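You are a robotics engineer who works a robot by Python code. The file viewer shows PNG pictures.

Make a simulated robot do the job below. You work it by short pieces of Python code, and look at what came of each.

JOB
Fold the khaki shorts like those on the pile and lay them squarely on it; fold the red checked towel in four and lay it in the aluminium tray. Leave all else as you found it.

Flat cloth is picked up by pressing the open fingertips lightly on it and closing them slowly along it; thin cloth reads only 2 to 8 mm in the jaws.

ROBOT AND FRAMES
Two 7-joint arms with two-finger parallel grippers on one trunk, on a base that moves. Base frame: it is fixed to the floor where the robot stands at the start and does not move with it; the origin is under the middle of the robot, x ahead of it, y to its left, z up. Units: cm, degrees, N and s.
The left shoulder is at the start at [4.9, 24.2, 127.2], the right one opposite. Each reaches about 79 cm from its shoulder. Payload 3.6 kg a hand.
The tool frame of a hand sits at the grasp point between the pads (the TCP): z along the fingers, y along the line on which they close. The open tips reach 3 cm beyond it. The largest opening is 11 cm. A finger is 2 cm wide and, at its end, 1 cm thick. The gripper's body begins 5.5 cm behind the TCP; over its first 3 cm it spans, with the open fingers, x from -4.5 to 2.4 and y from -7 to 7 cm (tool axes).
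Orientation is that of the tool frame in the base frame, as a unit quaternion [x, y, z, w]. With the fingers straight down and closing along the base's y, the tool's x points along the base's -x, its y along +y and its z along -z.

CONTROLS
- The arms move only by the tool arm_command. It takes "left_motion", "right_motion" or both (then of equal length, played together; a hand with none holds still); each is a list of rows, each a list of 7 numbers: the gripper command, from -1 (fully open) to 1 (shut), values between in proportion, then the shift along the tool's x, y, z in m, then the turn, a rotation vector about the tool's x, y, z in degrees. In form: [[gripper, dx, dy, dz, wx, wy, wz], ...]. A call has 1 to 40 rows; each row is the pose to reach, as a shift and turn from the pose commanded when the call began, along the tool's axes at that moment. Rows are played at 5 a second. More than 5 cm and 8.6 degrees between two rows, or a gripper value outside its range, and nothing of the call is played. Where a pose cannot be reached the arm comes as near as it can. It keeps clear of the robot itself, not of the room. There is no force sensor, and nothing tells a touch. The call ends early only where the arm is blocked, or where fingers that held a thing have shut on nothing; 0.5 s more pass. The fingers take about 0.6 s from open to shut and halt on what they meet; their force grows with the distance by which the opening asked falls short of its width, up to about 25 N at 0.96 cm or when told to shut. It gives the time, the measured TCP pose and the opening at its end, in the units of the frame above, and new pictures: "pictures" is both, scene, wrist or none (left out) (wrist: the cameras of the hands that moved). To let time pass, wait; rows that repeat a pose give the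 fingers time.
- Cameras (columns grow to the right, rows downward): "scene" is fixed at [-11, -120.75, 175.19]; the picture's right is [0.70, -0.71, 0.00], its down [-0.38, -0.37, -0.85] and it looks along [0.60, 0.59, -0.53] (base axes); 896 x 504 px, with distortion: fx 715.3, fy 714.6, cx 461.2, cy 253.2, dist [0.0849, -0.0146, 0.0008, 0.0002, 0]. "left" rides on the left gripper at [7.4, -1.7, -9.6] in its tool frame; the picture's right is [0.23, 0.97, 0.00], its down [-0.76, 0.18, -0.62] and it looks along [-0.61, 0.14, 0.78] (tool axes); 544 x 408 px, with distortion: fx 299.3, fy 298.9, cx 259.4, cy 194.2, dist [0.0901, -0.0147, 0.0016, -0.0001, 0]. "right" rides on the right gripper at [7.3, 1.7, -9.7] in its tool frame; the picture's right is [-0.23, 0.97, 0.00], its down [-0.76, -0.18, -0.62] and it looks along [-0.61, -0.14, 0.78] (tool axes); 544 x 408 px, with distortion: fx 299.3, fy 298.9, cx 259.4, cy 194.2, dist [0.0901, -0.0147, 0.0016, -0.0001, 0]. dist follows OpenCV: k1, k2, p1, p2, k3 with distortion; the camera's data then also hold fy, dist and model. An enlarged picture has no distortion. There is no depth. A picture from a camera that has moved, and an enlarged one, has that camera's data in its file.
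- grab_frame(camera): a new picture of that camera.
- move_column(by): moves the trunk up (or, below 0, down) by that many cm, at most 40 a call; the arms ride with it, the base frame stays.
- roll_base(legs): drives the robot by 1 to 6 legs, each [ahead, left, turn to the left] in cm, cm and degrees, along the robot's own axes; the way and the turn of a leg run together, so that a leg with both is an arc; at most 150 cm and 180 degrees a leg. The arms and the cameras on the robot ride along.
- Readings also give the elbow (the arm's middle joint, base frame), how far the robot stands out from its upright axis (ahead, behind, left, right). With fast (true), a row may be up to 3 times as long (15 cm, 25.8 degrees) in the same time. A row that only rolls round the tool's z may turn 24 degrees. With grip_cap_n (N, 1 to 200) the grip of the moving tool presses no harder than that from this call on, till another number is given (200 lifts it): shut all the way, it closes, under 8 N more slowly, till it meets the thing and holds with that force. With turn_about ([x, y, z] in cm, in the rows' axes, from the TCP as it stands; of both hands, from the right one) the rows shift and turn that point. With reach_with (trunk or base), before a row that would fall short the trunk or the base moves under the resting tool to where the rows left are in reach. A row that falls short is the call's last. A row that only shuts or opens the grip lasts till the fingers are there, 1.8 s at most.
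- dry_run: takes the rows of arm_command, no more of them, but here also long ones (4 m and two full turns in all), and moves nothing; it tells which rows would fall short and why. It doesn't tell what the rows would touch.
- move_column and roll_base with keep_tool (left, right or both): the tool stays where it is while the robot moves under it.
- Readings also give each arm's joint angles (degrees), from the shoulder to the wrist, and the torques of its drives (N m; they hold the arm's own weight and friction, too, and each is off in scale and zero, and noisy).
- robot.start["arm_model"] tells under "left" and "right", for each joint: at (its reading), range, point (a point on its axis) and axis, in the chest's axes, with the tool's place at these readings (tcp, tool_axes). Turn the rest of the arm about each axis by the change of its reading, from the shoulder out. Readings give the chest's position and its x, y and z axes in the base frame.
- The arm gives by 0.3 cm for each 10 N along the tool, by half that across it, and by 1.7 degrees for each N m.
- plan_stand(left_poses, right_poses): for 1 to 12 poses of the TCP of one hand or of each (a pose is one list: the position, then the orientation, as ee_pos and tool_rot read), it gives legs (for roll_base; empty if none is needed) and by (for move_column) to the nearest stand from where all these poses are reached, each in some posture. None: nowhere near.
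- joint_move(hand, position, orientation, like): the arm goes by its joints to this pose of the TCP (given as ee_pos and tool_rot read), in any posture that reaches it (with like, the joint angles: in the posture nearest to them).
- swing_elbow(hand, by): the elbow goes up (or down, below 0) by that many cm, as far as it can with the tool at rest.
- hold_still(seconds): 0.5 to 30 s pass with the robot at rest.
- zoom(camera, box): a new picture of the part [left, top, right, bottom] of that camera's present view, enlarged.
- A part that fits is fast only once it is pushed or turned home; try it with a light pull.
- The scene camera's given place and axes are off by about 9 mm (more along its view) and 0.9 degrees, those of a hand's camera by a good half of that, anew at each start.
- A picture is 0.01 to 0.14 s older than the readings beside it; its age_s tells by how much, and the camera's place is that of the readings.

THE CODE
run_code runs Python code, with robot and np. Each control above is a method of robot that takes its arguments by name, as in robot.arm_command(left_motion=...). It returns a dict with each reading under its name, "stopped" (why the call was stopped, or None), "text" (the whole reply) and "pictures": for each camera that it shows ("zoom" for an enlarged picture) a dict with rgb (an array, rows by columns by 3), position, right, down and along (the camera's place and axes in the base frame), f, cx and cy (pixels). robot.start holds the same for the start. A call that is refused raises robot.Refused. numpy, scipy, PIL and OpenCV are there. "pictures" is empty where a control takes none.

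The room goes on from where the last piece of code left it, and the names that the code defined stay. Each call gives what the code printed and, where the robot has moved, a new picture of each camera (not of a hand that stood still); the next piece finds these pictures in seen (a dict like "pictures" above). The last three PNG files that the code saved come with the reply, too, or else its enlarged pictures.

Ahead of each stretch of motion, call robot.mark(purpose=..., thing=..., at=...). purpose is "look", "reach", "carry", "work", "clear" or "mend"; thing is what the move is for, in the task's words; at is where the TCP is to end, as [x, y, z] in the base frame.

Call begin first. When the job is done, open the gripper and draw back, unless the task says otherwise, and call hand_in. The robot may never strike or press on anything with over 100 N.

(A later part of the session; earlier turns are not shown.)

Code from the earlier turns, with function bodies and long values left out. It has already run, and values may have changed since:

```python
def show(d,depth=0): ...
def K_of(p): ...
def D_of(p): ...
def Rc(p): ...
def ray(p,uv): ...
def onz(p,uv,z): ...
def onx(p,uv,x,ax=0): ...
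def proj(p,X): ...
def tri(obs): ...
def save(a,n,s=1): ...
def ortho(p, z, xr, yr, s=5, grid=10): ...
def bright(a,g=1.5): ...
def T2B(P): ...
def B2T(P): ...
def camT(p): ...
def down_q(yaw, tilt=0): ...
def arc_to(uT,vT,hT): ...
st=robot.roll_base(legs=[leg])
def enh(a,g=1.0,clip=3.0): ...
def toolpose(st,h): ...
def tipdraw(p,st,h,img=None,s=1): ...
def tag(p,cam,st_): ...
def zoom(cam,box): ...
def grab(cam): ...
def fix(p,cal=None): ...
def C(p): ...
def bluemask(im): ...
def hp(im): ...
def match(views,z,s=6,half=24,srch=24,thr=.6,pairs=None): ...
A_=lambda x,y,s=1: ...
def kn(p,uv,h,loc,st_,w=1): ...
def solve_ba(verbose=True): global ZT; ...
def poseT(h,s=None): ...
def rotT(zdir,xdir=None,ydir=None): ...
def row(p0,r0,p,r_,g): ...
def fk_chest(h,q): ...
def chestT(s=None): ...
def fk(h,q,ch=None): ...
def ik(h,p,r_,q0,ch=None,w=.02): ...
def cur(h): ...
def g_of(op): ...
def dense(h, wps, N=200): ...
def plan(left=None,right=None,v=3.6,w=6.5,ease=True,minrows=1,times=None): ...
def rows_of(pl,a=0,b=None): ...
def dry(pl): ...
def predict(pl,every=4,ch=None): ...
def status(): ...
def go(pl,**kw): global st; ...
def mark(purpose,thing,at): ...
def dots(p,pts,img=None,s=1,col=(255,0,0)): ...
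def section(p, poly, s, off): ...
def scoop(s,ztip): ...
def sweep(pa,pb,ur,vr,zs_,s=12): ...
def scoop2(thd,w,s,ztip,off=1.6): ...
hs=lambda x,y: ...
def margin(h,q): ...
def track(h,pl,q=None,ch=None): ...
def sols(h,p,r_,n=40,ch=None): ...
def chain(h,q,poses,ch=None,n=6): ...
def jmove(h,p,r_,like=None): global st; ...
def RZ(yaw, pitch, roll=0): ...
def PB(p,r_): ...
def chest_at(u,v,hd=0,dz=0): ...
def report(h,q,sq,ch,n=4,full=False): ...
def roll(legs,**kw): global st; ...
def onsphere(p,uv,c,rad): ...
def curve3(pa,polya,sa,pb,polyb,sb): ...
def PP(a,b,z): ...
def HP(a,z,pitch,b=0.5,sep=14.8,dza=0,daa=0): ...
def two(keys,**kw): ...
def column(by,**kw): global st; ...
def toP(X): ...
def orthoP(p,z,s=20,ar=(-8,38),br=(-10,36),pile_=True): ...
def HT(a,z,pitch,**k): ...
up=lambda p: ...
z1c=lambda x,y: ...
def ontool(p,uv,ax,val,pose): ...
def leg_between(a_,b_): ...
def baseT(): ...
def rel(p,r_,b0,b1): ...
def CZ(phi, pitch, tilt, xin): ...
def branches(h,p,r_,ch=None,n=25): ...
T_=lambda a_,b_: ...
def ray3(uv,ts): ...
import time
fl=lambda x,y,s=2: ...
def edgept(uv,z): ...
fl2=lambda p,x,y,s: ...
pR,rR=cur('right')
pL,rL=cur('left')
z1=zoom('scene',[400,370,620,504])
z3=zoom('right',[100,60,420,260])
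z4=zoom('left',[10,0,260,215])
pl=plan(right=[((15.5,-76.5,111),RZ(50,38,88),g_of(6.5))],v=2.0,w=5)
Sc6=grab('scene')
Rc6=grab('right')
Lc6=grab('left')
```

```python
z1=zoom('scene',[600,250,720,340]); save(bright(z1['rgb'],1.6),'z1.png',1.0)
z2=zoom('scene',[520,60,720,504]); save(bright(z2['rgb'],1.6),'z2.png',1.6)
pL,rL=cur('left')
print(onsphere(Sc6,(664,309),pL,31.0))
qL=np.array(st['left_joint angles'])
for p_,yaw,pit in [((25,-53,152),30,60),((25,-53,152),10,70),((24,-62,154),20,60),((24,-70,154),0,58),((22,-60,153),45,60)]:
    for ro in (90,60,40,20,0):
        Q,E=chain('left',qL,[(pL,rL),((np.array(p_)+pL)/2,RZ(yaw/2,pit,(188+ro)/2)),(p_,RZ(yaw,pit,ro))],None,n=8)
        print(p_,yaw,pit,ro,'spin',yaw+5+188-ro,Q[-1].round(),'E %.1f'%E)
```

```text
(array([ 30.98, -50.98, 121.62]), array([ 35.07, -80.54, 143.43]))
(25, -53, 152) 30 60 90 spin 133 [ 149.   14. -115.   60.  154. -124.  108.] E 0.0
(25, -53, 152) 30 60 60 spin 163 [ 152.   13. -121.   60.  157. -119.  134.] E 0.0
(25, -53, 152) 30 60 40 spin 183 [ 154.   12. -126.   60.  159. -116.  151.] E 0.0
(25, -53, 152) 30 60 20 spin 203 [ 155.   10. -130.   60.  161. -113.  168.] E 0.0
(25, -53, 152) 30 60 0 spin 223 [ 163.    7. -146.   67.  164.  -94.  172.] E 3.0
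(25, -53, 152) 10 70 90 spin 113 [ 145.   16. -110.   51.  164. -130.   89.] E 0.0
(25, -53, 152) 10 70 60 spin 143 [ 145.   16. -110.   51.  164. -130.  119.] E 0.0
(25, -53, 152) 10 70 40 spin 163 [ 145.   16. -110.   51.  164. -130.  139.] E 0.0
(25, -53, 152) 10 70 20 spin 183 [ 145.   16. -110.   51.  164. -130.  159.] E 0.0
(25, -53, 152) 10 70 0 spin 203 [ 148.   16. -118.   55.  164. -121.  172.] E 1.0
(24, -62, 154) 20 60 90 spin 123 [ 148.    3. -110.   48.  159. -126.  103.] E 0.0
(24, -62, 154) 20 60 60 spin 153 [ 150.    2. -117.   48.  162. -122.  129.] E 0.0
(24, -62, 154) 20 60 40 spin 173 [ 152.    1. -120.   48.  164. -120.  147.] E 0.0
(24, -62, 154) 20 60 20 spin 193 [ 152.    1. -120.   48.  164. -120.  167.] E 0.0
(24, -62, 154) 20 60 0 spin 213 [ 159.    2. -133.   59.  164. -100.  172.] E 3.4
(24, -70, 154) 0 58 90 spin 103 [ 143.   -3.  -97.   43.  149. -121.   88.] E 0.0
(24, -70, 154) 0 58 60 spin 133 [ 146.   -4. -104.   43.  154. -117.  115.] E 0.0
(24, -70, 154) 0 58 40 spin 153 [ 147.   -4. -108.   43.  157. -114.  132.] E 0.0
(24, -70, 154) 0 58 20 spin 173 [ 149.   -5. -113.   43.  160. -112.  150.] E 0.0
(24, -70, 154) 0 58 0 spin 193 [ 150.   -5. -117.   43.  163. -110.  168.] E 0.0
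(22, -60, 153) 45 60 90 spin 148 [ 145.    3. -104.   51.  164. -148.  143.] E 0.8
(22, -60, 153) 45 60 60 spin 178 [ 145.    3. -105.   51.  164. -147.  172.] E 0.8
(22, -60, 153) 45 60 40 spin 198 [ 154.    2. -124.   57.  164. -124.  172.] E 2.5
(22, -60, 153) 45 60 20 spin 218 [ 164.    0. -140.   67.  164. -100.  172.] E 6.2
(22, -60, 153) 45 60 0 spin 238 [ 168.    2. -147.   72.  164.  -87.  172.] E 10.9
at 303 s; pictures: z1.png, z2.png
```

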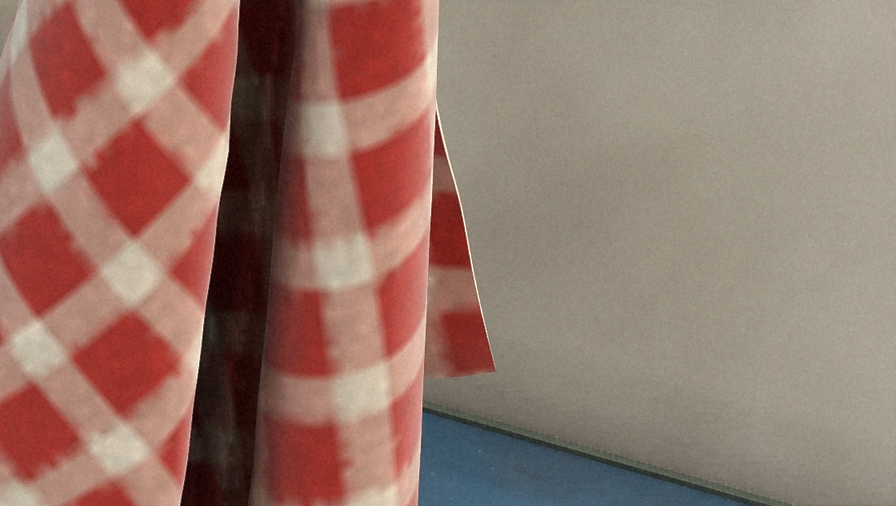

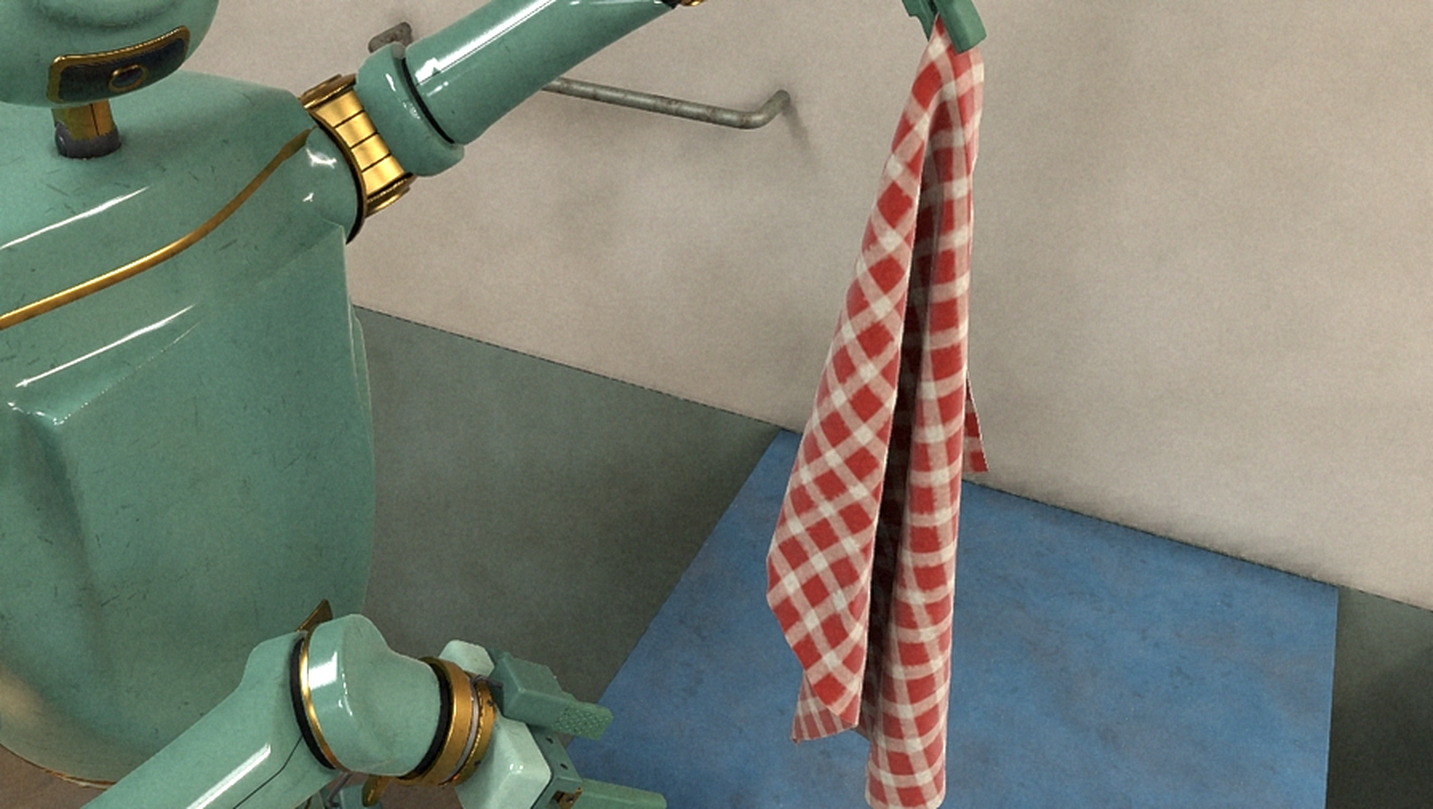

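```python
mark('reach','second corner of the red checked towel',(17,-71,118))
pl=plan(left=[((26.5,-53,152),RZ(10,63,128),1),((28,-54,152),RZ(25,62,66),1)],right=[((16,-74,114),RZ(50,26,89),g_of(6.5)),((17,-71,118),RZ(50,14,90),g_of(7))],v=2.5,w=7.5)
predict(pl,6)
if dry(pl): go(pl)
time.sleep(2.5)
status()
Sc6=grab('scene'); Rc6=grab('right'); Lc6=grab('left')
save(np.ascontiguousarray(bright(Rc6['rgb'],1.6)[::-1,::-1]),'r.png',1.8)
z2=zoom('scene',[520,60,720,504]); save(bright(z2['rgb'],1.6),'z2.png',1.6)
```

```text
left 0 [ 127.   27.  -70.   71.  138. -138.   -3.] elbow [  2. -35. 148.] err 0.0 0.0
left 6 [ 134.   23.  -84.   64.  141. -133.   33.] elbow [  0. -37. 151.] err 0.0 0.0
left 12 [ 140.   18.  -98.   56.  147. -128.   70.] elbow [ -1. -40. 153.] err 0.0 0.0
left 18 [ 144.   12. -111.   50.  152. -123.  107.] elbow [ -2. -43. 155.] err 0.0 0.0
left 21 [ 145.    9. -116.   46.  156. -123.  121.] elbow [ -2. -44. 155.] err 0.0 0.0
right 0 [ 84.  48. -98. 131.  47. -51.  67.] elbow [   1. -116.  127.] err 0.0 0.0
right 6 [ 79.  47. -94. 132.  38. -50.  71.] elbow [   0. -116.  126.] err 0.0 0.0
right 12 [ 75.  46. -90. 132.  30. -49.  75.] elbow [   0. -115.  124.] err 0.0 0.0
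right 18 [ 71.  43. -86. 131.  22. -48.  78.] elbow [   1. -114.  122.] err 0.0 0.0
right 21 [ 70.  42. -84. 131.  19. -47.  80.] elbow [   1. -114.  122.] err 0.0 0.0
22 rows: every row is in reach
left p [ 28.08 -54.03 151.96] z [ 0.43  0.2  -0.88] x [-0.56 -0.71 -0.43] open 0.24 elbow [ -1. -44. 155.] q [ 144.    9. -113.   46.  154. -125.  122.] dev [ 0.08 -0.03 -0.04]
right p [ 17.   -71.06 117.89] z [ 0.62  0.74 -0.24] x [-0.16 -0.19 -0.97] open 6.89 elbow [   1. -114.  122.] q [ 70.  42. -84. 131.  20. -47.  80.] dev [-0.   -0.06 -0.11]
base [-26.27 -70.82] hd 0.1 chest [-24.13 -70.8  131.42] bow 3.3 [-42.8, 33.5] [57.0, 31.0, 34.0, 49.0] t 308.4
at 311 s; pictures: scene, right, left, r.png, z2.png
```

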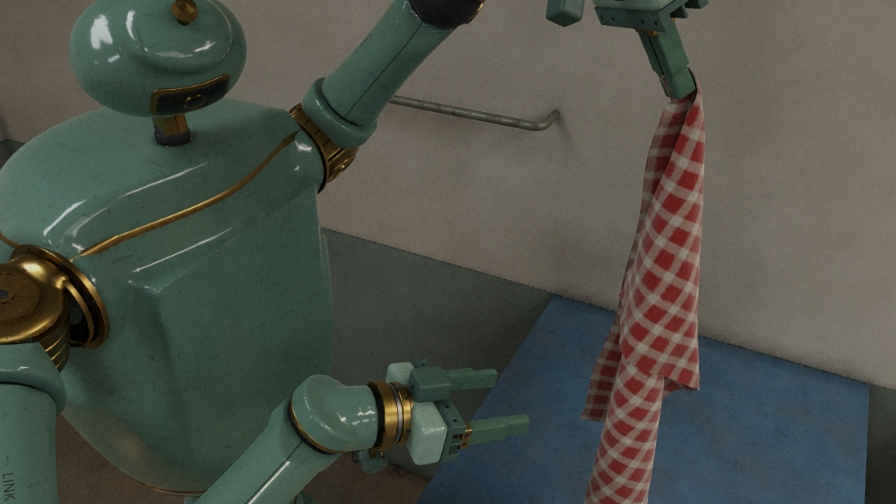

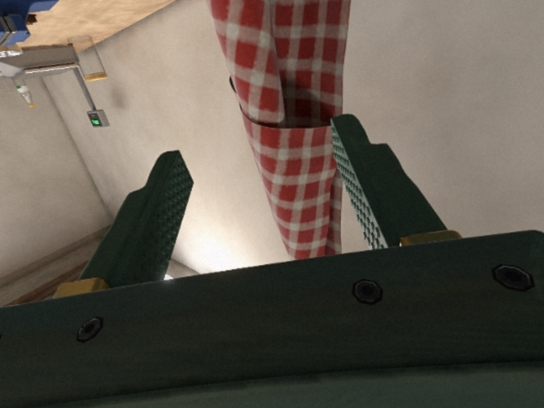

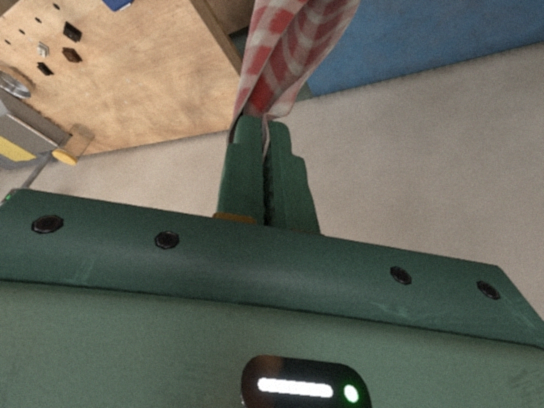

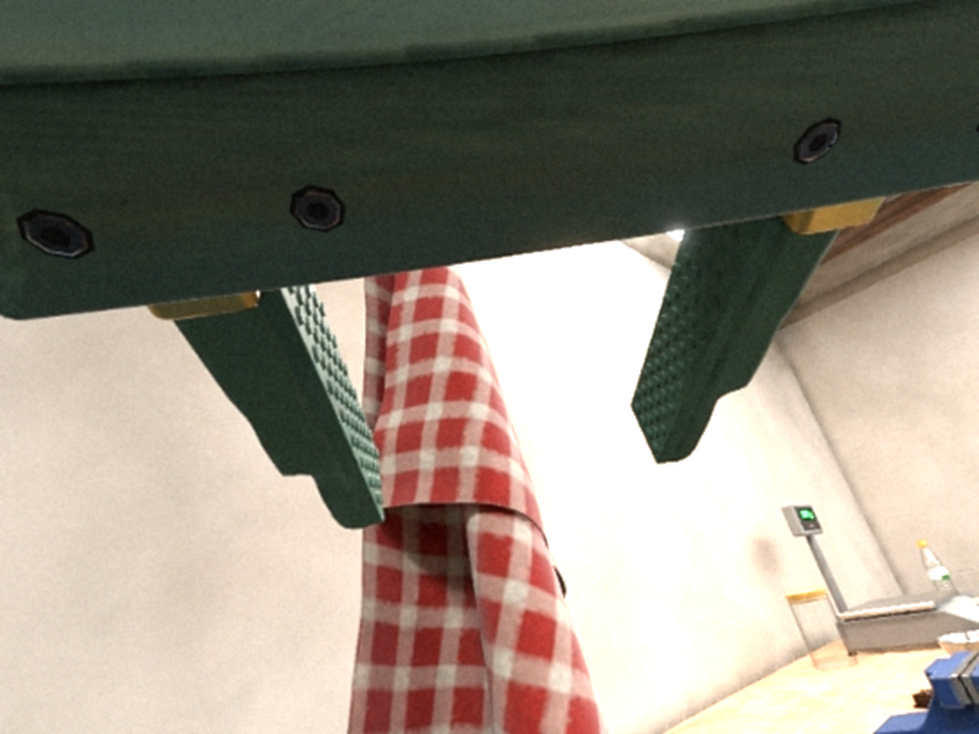

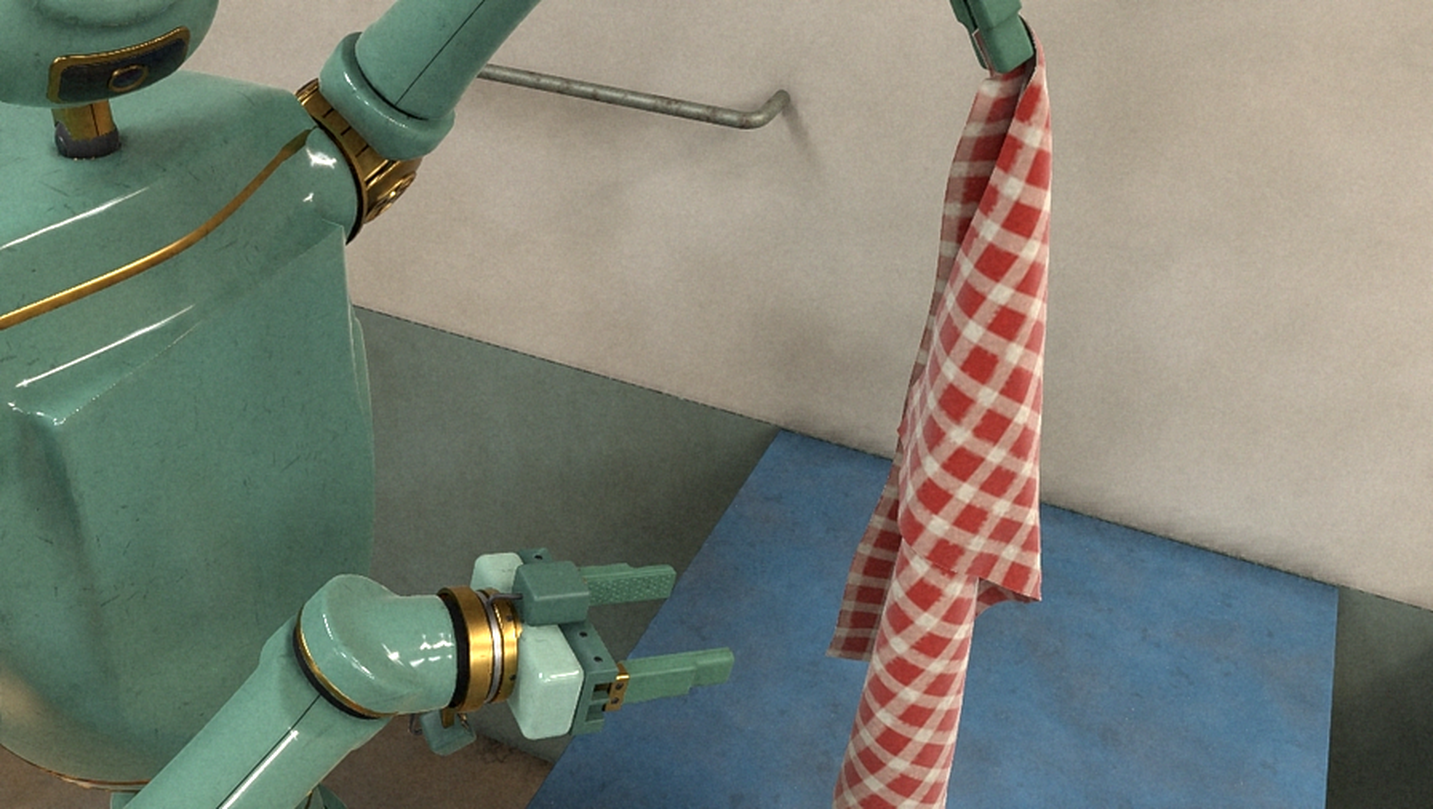

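```python
z1=zoom('scene',[580,290,680,400]); save(bright(z1['rgb'],1.6),'z1.png',1.3)
z3=zoom('right',[220,60,380,190]); save(np.ascontiguousarray(enh(bright(z3['rgb'],1.6))[::-1,::-1]),'z3.png',1.8)
pL,rL=cur('left')
print(onsphere(z2,A_(898,433,1.6),pL,30.5))
print("A'",onsphere(z2,A_(828,655,1.6),pL,55.5))
Eb=curve3(Rc6,[(543-x/1.8,407-y/1.8) for x,y in [(386,507),(430,503),(480,504),(520,513),(543,532)]],1,z2,[(898,433),(899,480),(900,525),(915,548),(945,568),(978,577),(1040,600)],1.6)
```

```text
(array([ 25.5 , -51.17, 121.73]), array([ 32.43, -83.49, 145.59]))
A' (array([ 21.96, -49.11,  97.05]), array([  37.12, -108.28,  159.17]))
[ 25.96 -52.15 120.6 ] 0.01
[ 26.89 -54.88 119.96] 0.0
[ 28.01 -57.51 119.09] 0.0
[ 29.87 -58.39 118.3 ] 0.01
[ 31.91 -57.87 117.33] 0.0
at 311 s; pictures: z1.png, z3.png
```

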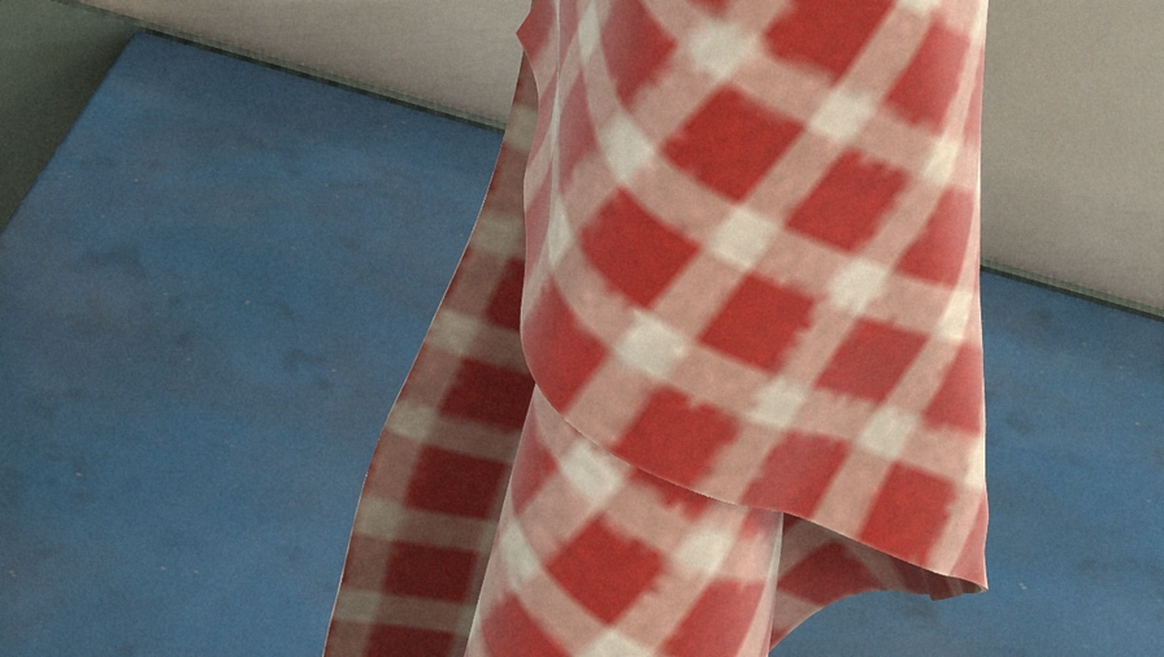

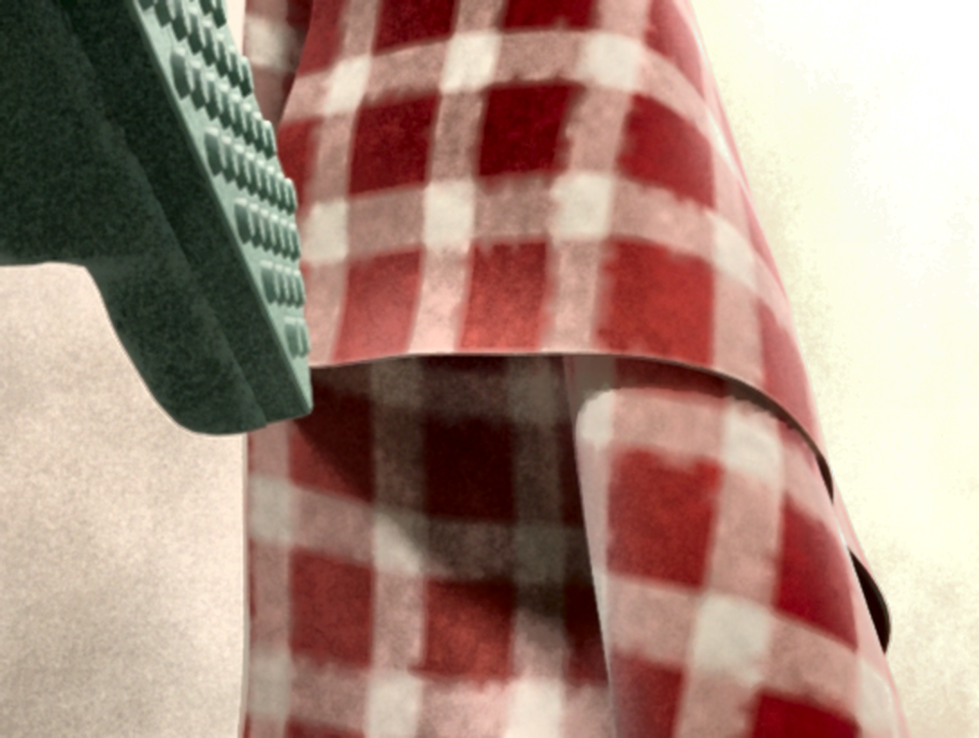

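```python
H,W=z3['rgb'].shape[:2]
pa=[(W-1-x/1.8,H-1-y/1.8) for x,y in [(245,30),(245,450),(245,550),(244,720)]]
El=curve3(z3,pa,1,z1,[(535,0),(520,65),(490,185),(430,330),(385,425),(368,470),(345,565),(325,655)],1.3)
print('from the whole picture')
El2=curve3(Rc6,[(543-x/1.8,407-y/1.8) for x,y in [(365,290),(364,400),(363,540),(360,620),(350,725)]],1,z2,[(975,100),(945,190),(935,280),(912,380),(897,455),(880,500),(855,560),(845,605),(828,655)],1.6)
print('short edge')
Es=curve3(Rc6,[(543-x/1.8,407-y/1.8) for x,y in [(393,280),(388,340),(383,400),(378,428)]],1,z2,[(1035,70),(1010,130),(975,200),(945,290),(925,370),(905,410),(898,433)],1.6)
# corner from the check spacing along the lower edge
print(onz(C(z1),[A_(517,35,1.3)],120.9),onz(C(z1),[A_(517,35,1.3)],121.3))
```

```text
[ 25.34 -53.84 125.68] 1.23
[ 25.34 -50.38 119.67] 0.0
[ 25.19 -50.28 117.97] 0.0
[ 24.74 -50.45 115.24] 0.0
from the whole picture
[ 26.6  -52.07 135.55] 0.01
[ 26.02 -51.18 127.66] 0.01
[ 25.45 -50.34 119.28] 0.01
[ 24.75 -50.49 115.23] 0.01
[ 23.89 -50.33 110.9 ] 0.0
short edge
[ 27.77 -53.72 135.68] 0.01
[ 27.24 -52.87 131.34] 0.01
[ 26.72 -52.12 127.32] 0.01
[ 26.22 -51.97 125.46] 0.0
[[ 25.15 -49.81 120.9 ]] [[ 25.27 -50.35 121.3 ]]
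at 311 s; pictures: none, as the robot has not moved
```

```python
for ro,pit,p_ in [(20,48,(34,-52,153)),(15,48,(34,-52,153)),(10,52,(33,-53,152.5))]:
    pl=plan(left=[(p_,RZ(25,pit,ro),1)],right=[((21,-64,118.5),RZ(25,4,90),g_of(5.5))],v=2.5,w=6.5)
    Q,E=track('left',pl); print(ro,pit,Q[-1].round(),E); Q,E=track('right',pl); print(Q[-1].round(),E); dry(pl)
```

```text
20 48 [ 143.    6. -123.   41.  140. -104.  153.] 0.0029065727523256875
[ 56.  15. -78. 117.   2. -83.  95.] 0.0045845969178864
10 rows: every row is in reach
15 48 [ 143.    6. -124.   41.  141. -104.  157.] 0.002838671988175026
[ 56.  15. -78. 117.   2. -83.  95.] 0.004160741472983348
11 rows: every row is in reach
10 52 [ 143.    4. -125.   39.  147. -108.  163.] 0.0023457984260655145
[ 56.  15. -78. 117.   2. -83.  95.] 0.004160741472983348
11 rows: every row is in reach
at 311 s; pictures: scene
```

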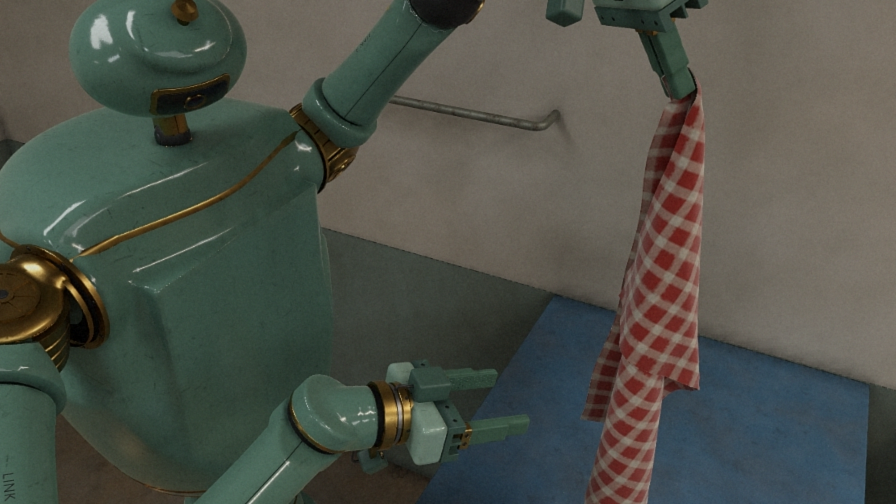

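```python
mark('reach','second corner of the red checked towel',(21,-64,118.5))
pl=plan(left=[((34,-53,153),RZ(25,48,11),1)],right=[((21,-64,118.5),RZ(28,6,90),g_of(5.5))],v=2.5,w=6.0)
if dry(pl): go(pl)
time.sleep(2.5)
status()
Sc6=grab('scene'); Rc6=grab('right'); Lc6=grab('left')
save(np.ascontiguousarray(bright(Rc6['rgb'],1.6)[::-1,::-1]),'r.png',1.8)
z2=zoom('scene',[520,60,780,504]); save(bright(z2['rgb'],1.6),'z2.png',1.6)
```

```text
12 rows: every row is in reach
left p [ 34.05 -52.99 152.96] z [ 0.61  0.29 -0.74] x [ 0.28 -0.95 -0.13] open 0.24 elbow [ -0. -46. 154.] q [ 141.    5. -119.   40.  137. -107.  163.] dev [ 0.05  0.01 -0.04]
right p [ 20.94 -64.03 118.38] z [ 0.88  0.47 -0.1 ] x [-0.09 -0.05 -0.99] open 5.4 elbow [   3. -101.  114.] q [ 58.  17. -78. 118.   6. -80.  94.] dev [-0.06 -0.03 -0.12]
base [-26.27 -70.82] hd 0.1 chest [-24.14 -70.79 131.41] bow 3.3 [-42.8, 33.5] [63.0, 31.0, 32.0, 37.0] t 314.1
at 319 s; pictures: scene, right, left, r.png, z2.png
```

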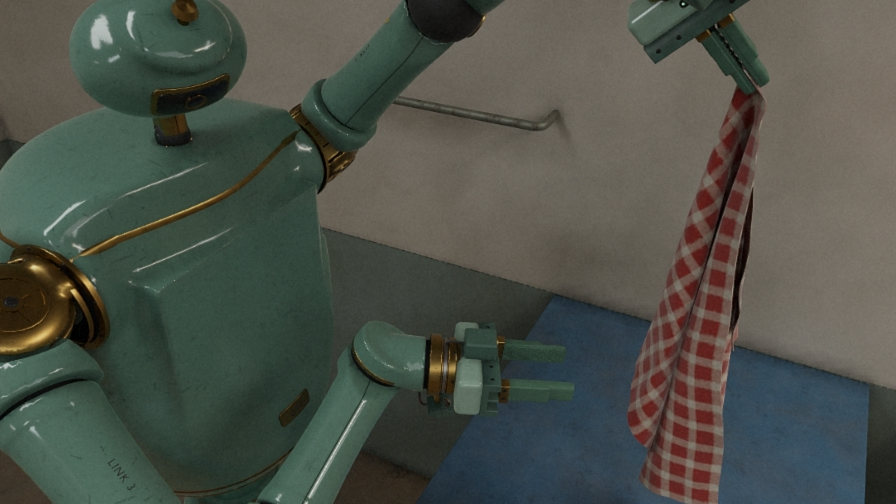

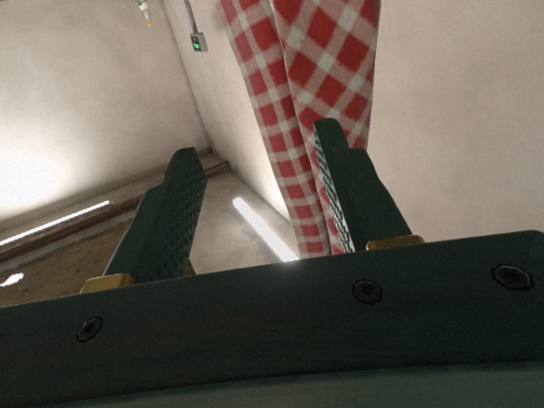

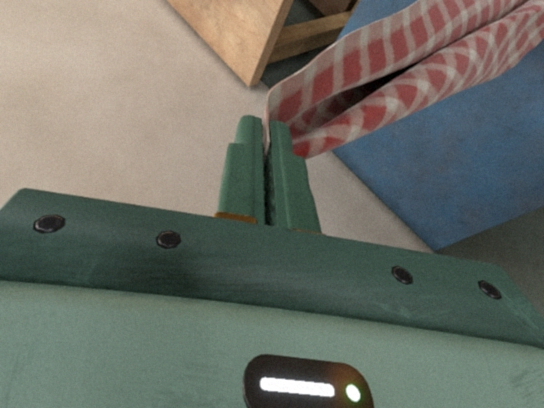

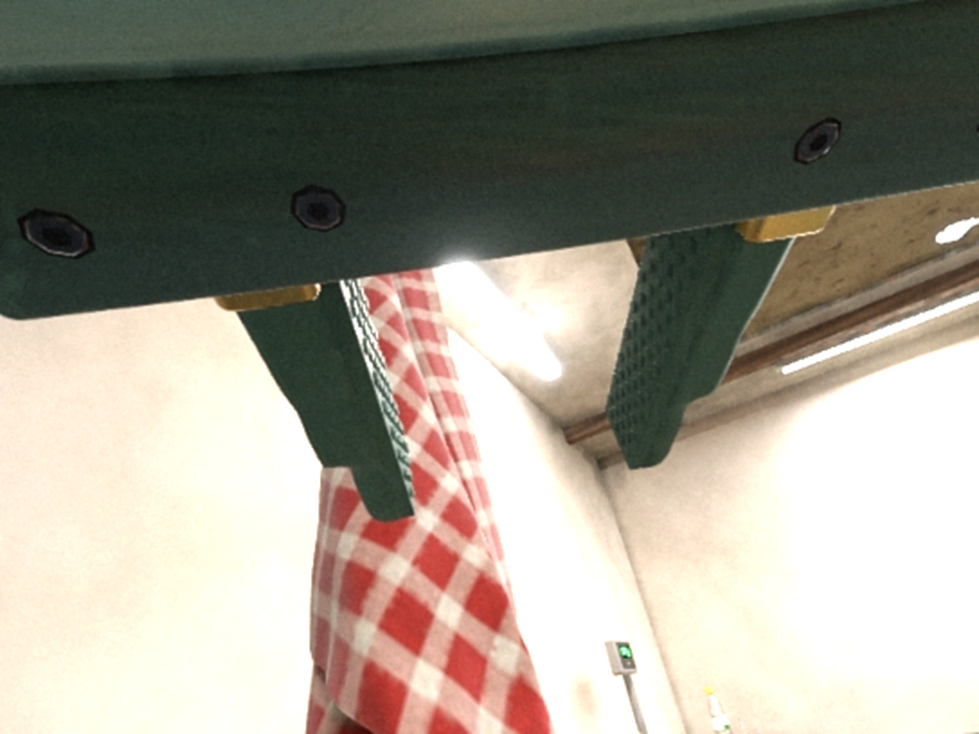

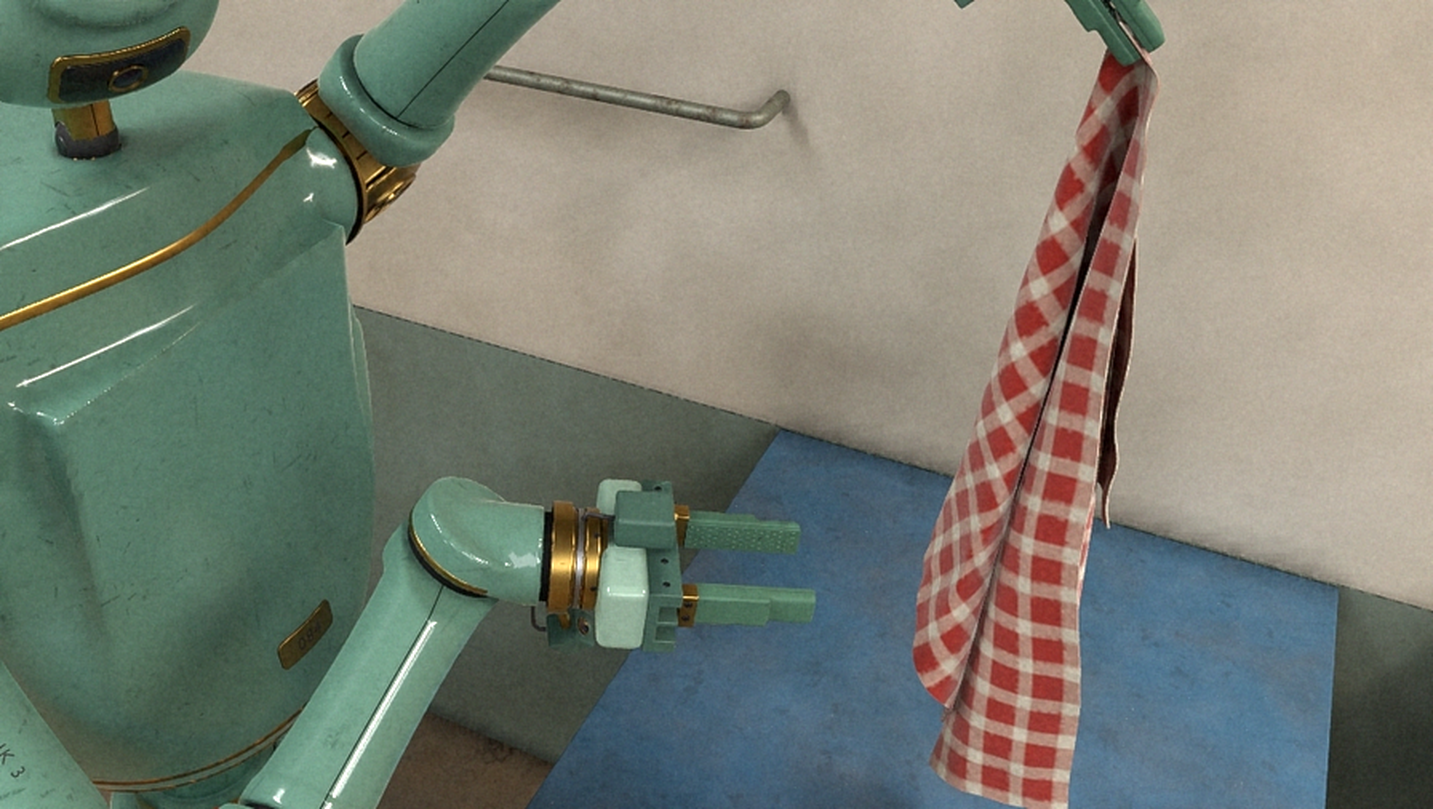

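```python
pL,rL=cur('left')
z1=zoom('scene',[690,250,790,370]); save(bright(z1['rgb'],1.8),'z1.png',1.3)
for r_ in (30,31,32): print(onsphere(z2,A_(1108,527,1.6),pL,r_)[0])
El2=curve3(Lc6,[(300,68),(340,40),(380,20),(410,3)],1,z2,[(1158,90),(1148,130),(1138,220),(1120,300),(1105,400),(1095,480),(1085,580),(1078,700),(1068,800)],1.6)
z3=zoom('left',[260,0,544,210]); save(bright(z3['rgb'],1.8),'z3.png',2)
```

```text
[ 39.86 -57.68 123.95]
[ 39.83 -56.08 122.71]
[ 39.8  -54.62 121.57]
[ 36.86 -54.59 148.08] 0.01
[ 37.19 -55.18 144.58] 0.0
[ 37.45 -55.44 139.85] 0.01
[ 37.67 -55.85 135.61] 0.0
at 321 s; pictures: z1.png, z3.png
```

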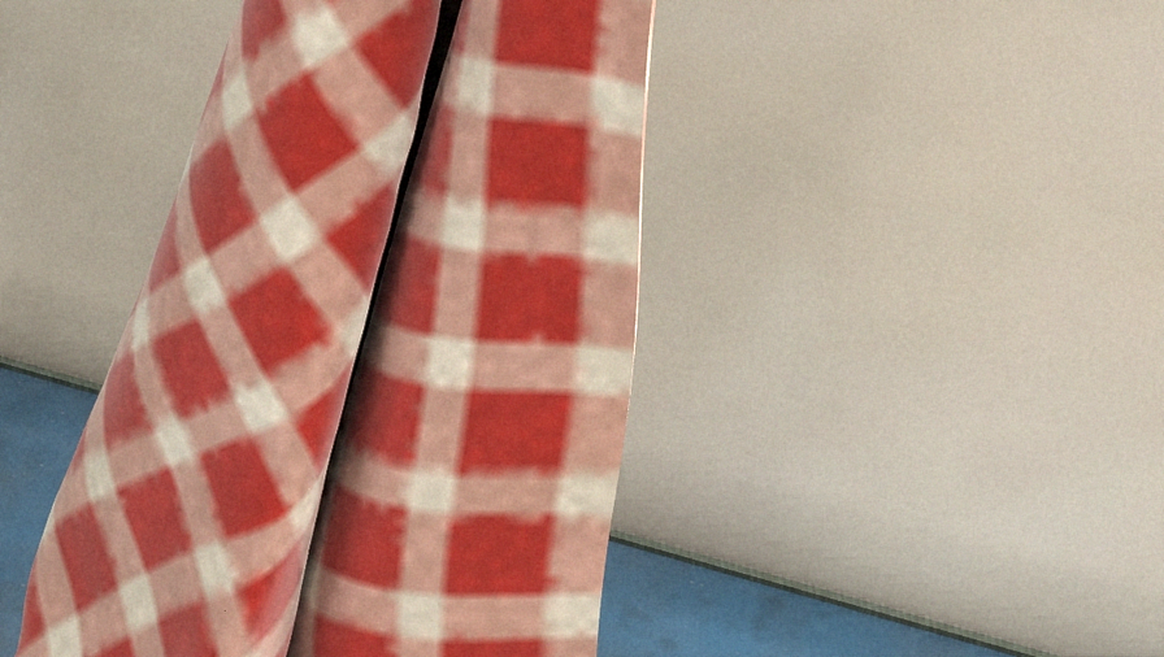

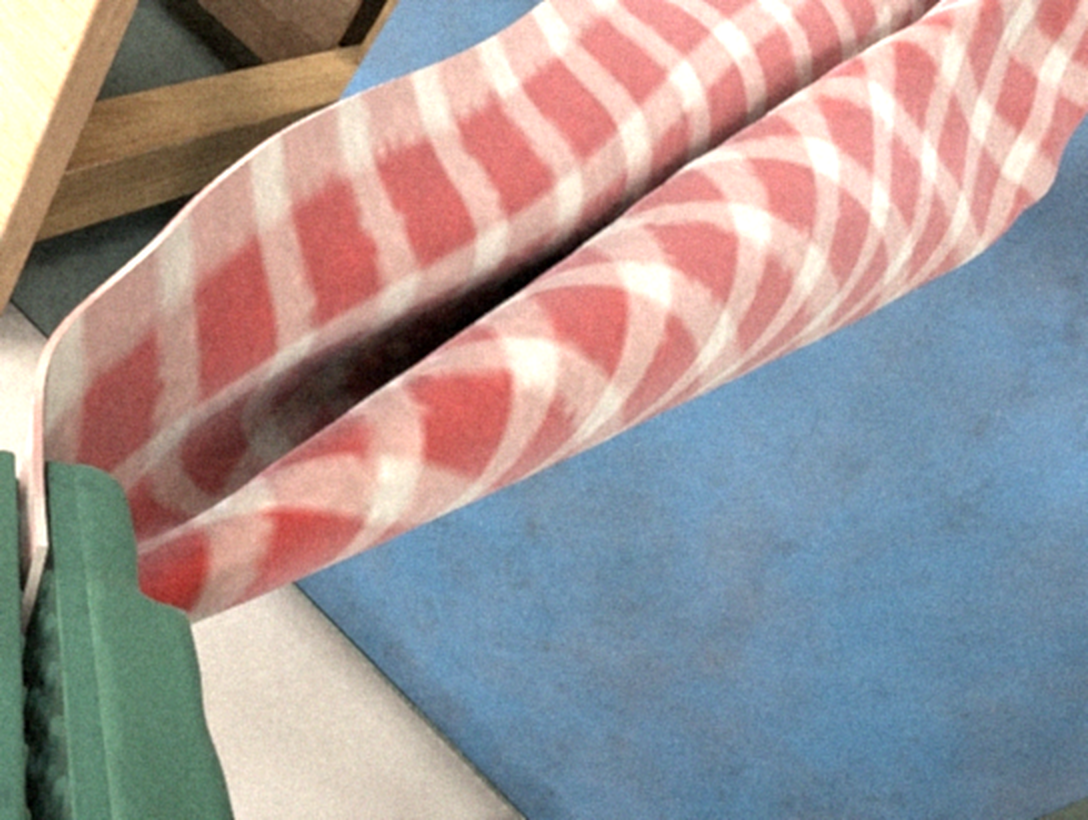

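```python
ims=[]
for i in range(6):
    st=robot.hold_still(seconds=0.7)
    s_=grab('scene'); ims.append(bright(s_['rgb'][70:504,600:800],1.5))
save(np.hstack(ims),'seq.png',1.3); print(st['clock'])
```

```text
327.7
at 328 s; pictures: scene, seq.png
```

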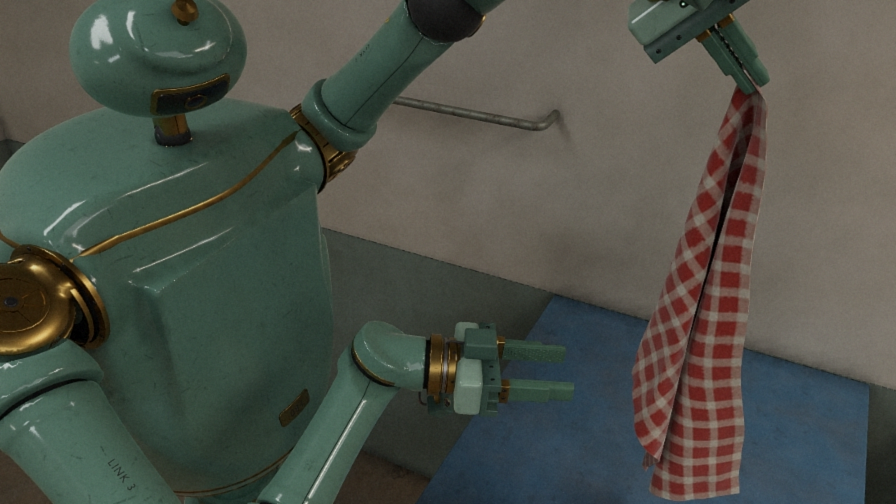

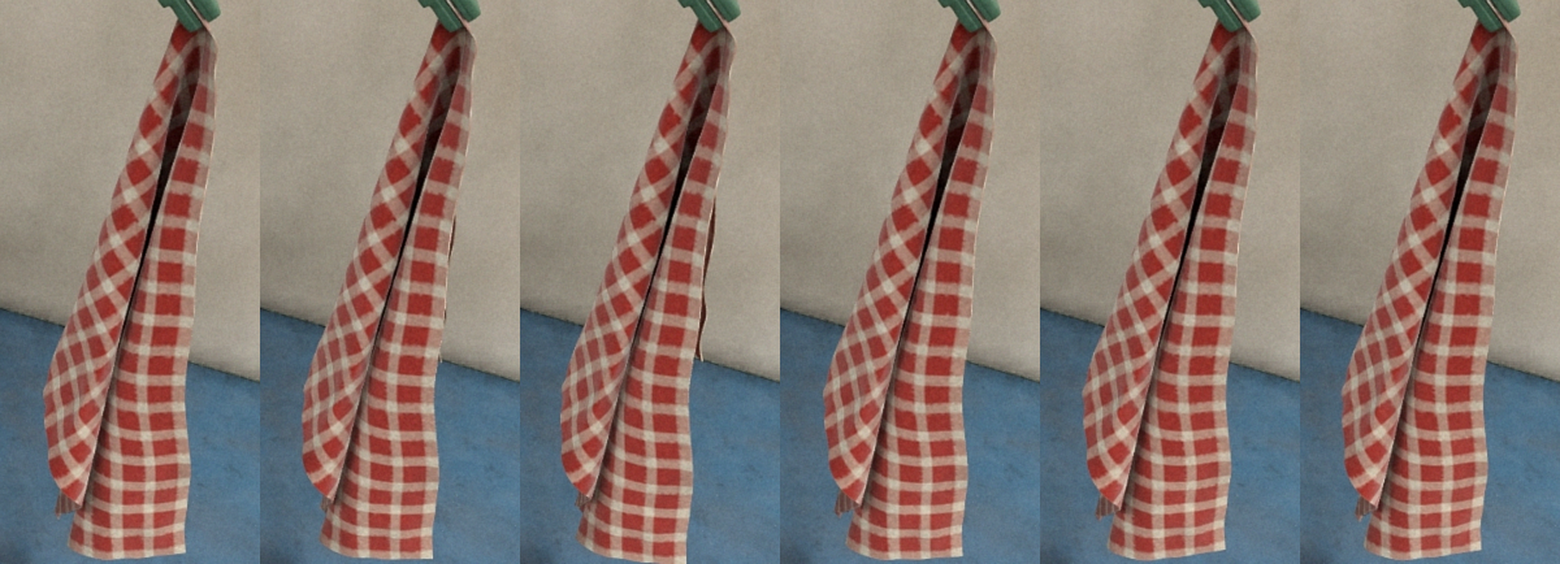

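```python
mark('reach','second corner of the red checked towel',(21,-66,119))
pl=plan(left=[((27,-53,153),RZ(-25,48,11),1)],right=[((21,-66,119),RZ(48,8,90),g_of(5.0))],v=2.5,w=3.3)
predict(pl,8)
if dry(pl): go(pl)
ims=[];ims2=[]
for i in range(5):
    st=robot.hold_still(seconds=0.5)
    s_=grab('scene'); ims.append(bright(s_['rgb'][70:504,570:770],1.5)); r_=grab('right'); ims2.append(bright(r_['rgb'][270::-1,400:140:-1],1.5))
save(np.hstack(ims),'seq.png',1.4); save(np.hstack(ims2),'seq2.png',1.2); status()
```

```text
left 0 [ 142.    6. -119.   41.  137. -106.  163.] elbow [ -0. -46. 154.] err 0.0 0.0
left 8 [ 145.   22. -110.   64.  134.  -96.  147.] elbow [ -3. -37. 154.] err 0.0 0.0
left 16 [ 142.   33. -100.   72.  140.  -94.  126.] elbow [ -4. -32. 152.] err 0.0 0.0
left 17 [142.  33. -99.  72. 140. -94. 125.] elbow [ -4. -32. 152.] err 0.0 0.0
right 0 [ 59.  17. -78. 118.   6. -80.  93.] elbow [   3. -101.  114.] err 0.0 0.0
right 8 [ 64.  24. -80. 120.   9. -65.  90.] elbow [   4. -105.  117.] err 0.0 0.0
right 16 [ 69.  31. -83. 119.  10. -48.  85.] elbow [   4. -108.  120.] err 0.0 0.0
right 17 [ 69.  31. -83. 119.  10. -47.  84.] elbow [   4. -109.  120.] err 0.0 0.0
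18 rows: every row is in reach
left p [ 27.07 -53.05 152.97] z [ 0.6  -0.28 -0.74] x [-0.54 -0.83 -0.12] open 0.24 elbow [ -3. -32. 152.] q [141.  33. -98.  72. 140. -95. 126.] dev [ 0.07 -0.05 -0.03]
right p [ 20.96 -66.06 118.92] z [ 0.66  0.74 -0.14] x [-0.09 -0.1  -0.99] open 5.09 elbow [   4. -109.  120.] q [ 69.  31. -83. 120.  10. -47.  84.] dev [-0.04 -0.06 -0.08]
base [-26.27 -70.82] hd 0.1 chest [-24.14 -70.79 131.41] bow 3.3 [-42.8, 33.5] [56.0, 31.0, 46.0, 44.0] t 336.3
at 336 s; pictures: scene, right, left, seq.png, seq2.png
```

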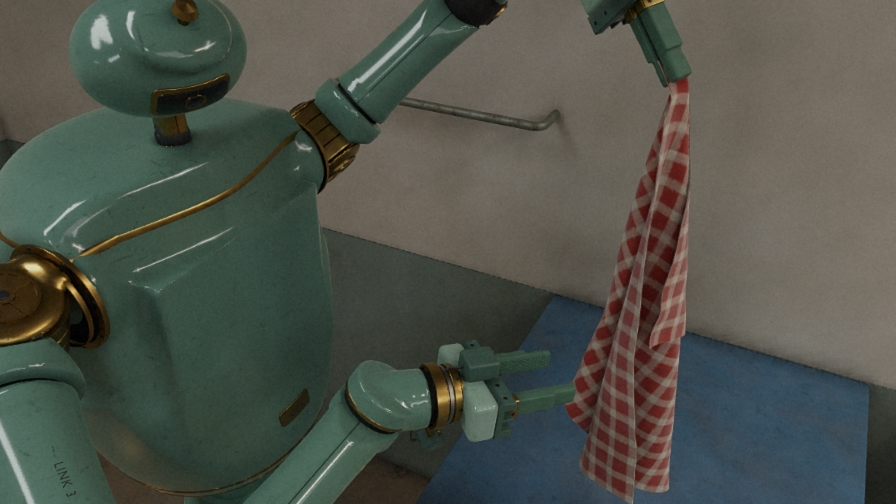

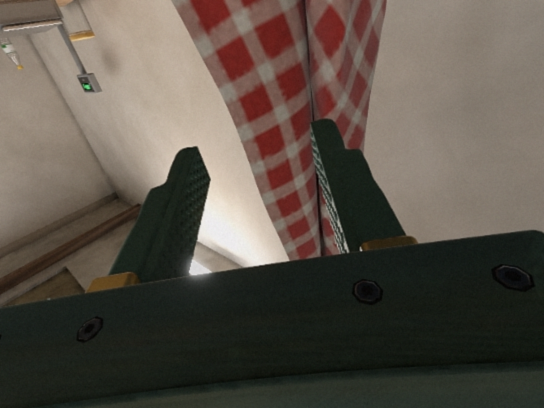

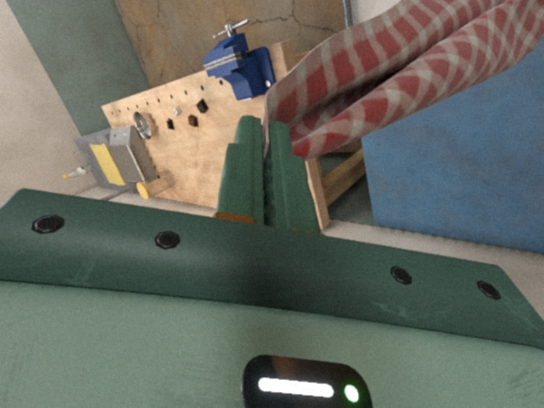

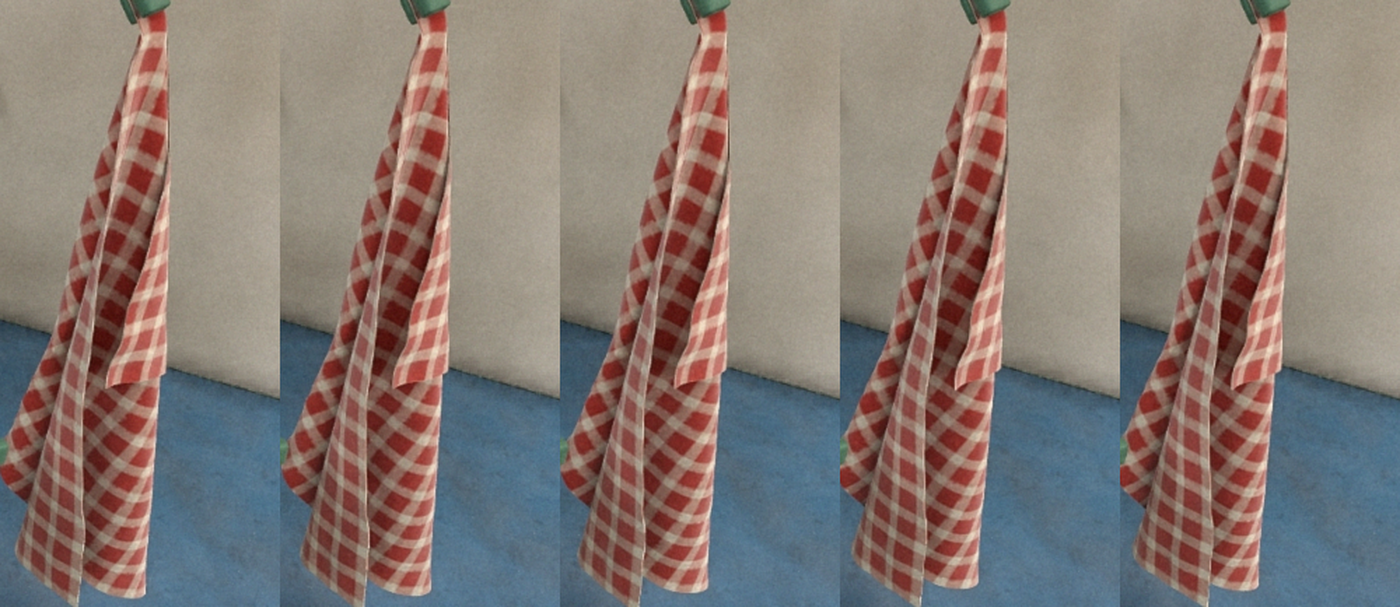

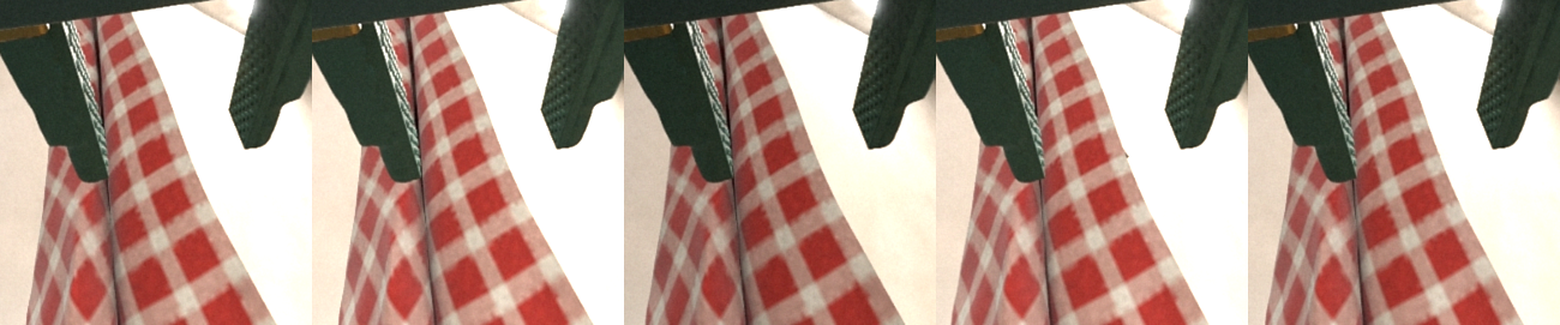

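```python
pL,rL=cur('left')
z1=zoom('scene',[590,270,730,400]); Rc7=grab('right'); save(bright(z1['rgb'],1.7),'z1.png',1.3)
save(np.ascontiguousarray(bright(Rc7['rgb'],1.6)[::-1,::-1]),'r.png',1.8)
Sx=grab('scene')
print(tri([(C(Sx),(653,345)),(C(Rc7),(400-(1127/1.2-780),270-156/1.2))]))
for r_ in (30,31,32): print(onsphere(Sx,(651,345),pL,r_)[0])
```

```text
(array([ 31.56, -57.9 , 121.25]), [0.1723118220802531, 0.17231182208025864])
[ 31.89 -62.2  124.87]
[ 31.58 -60.15 123.19]
[ 31.32 -58.41 121.76]
at 336 s; pictures: z1.png, r.png
```

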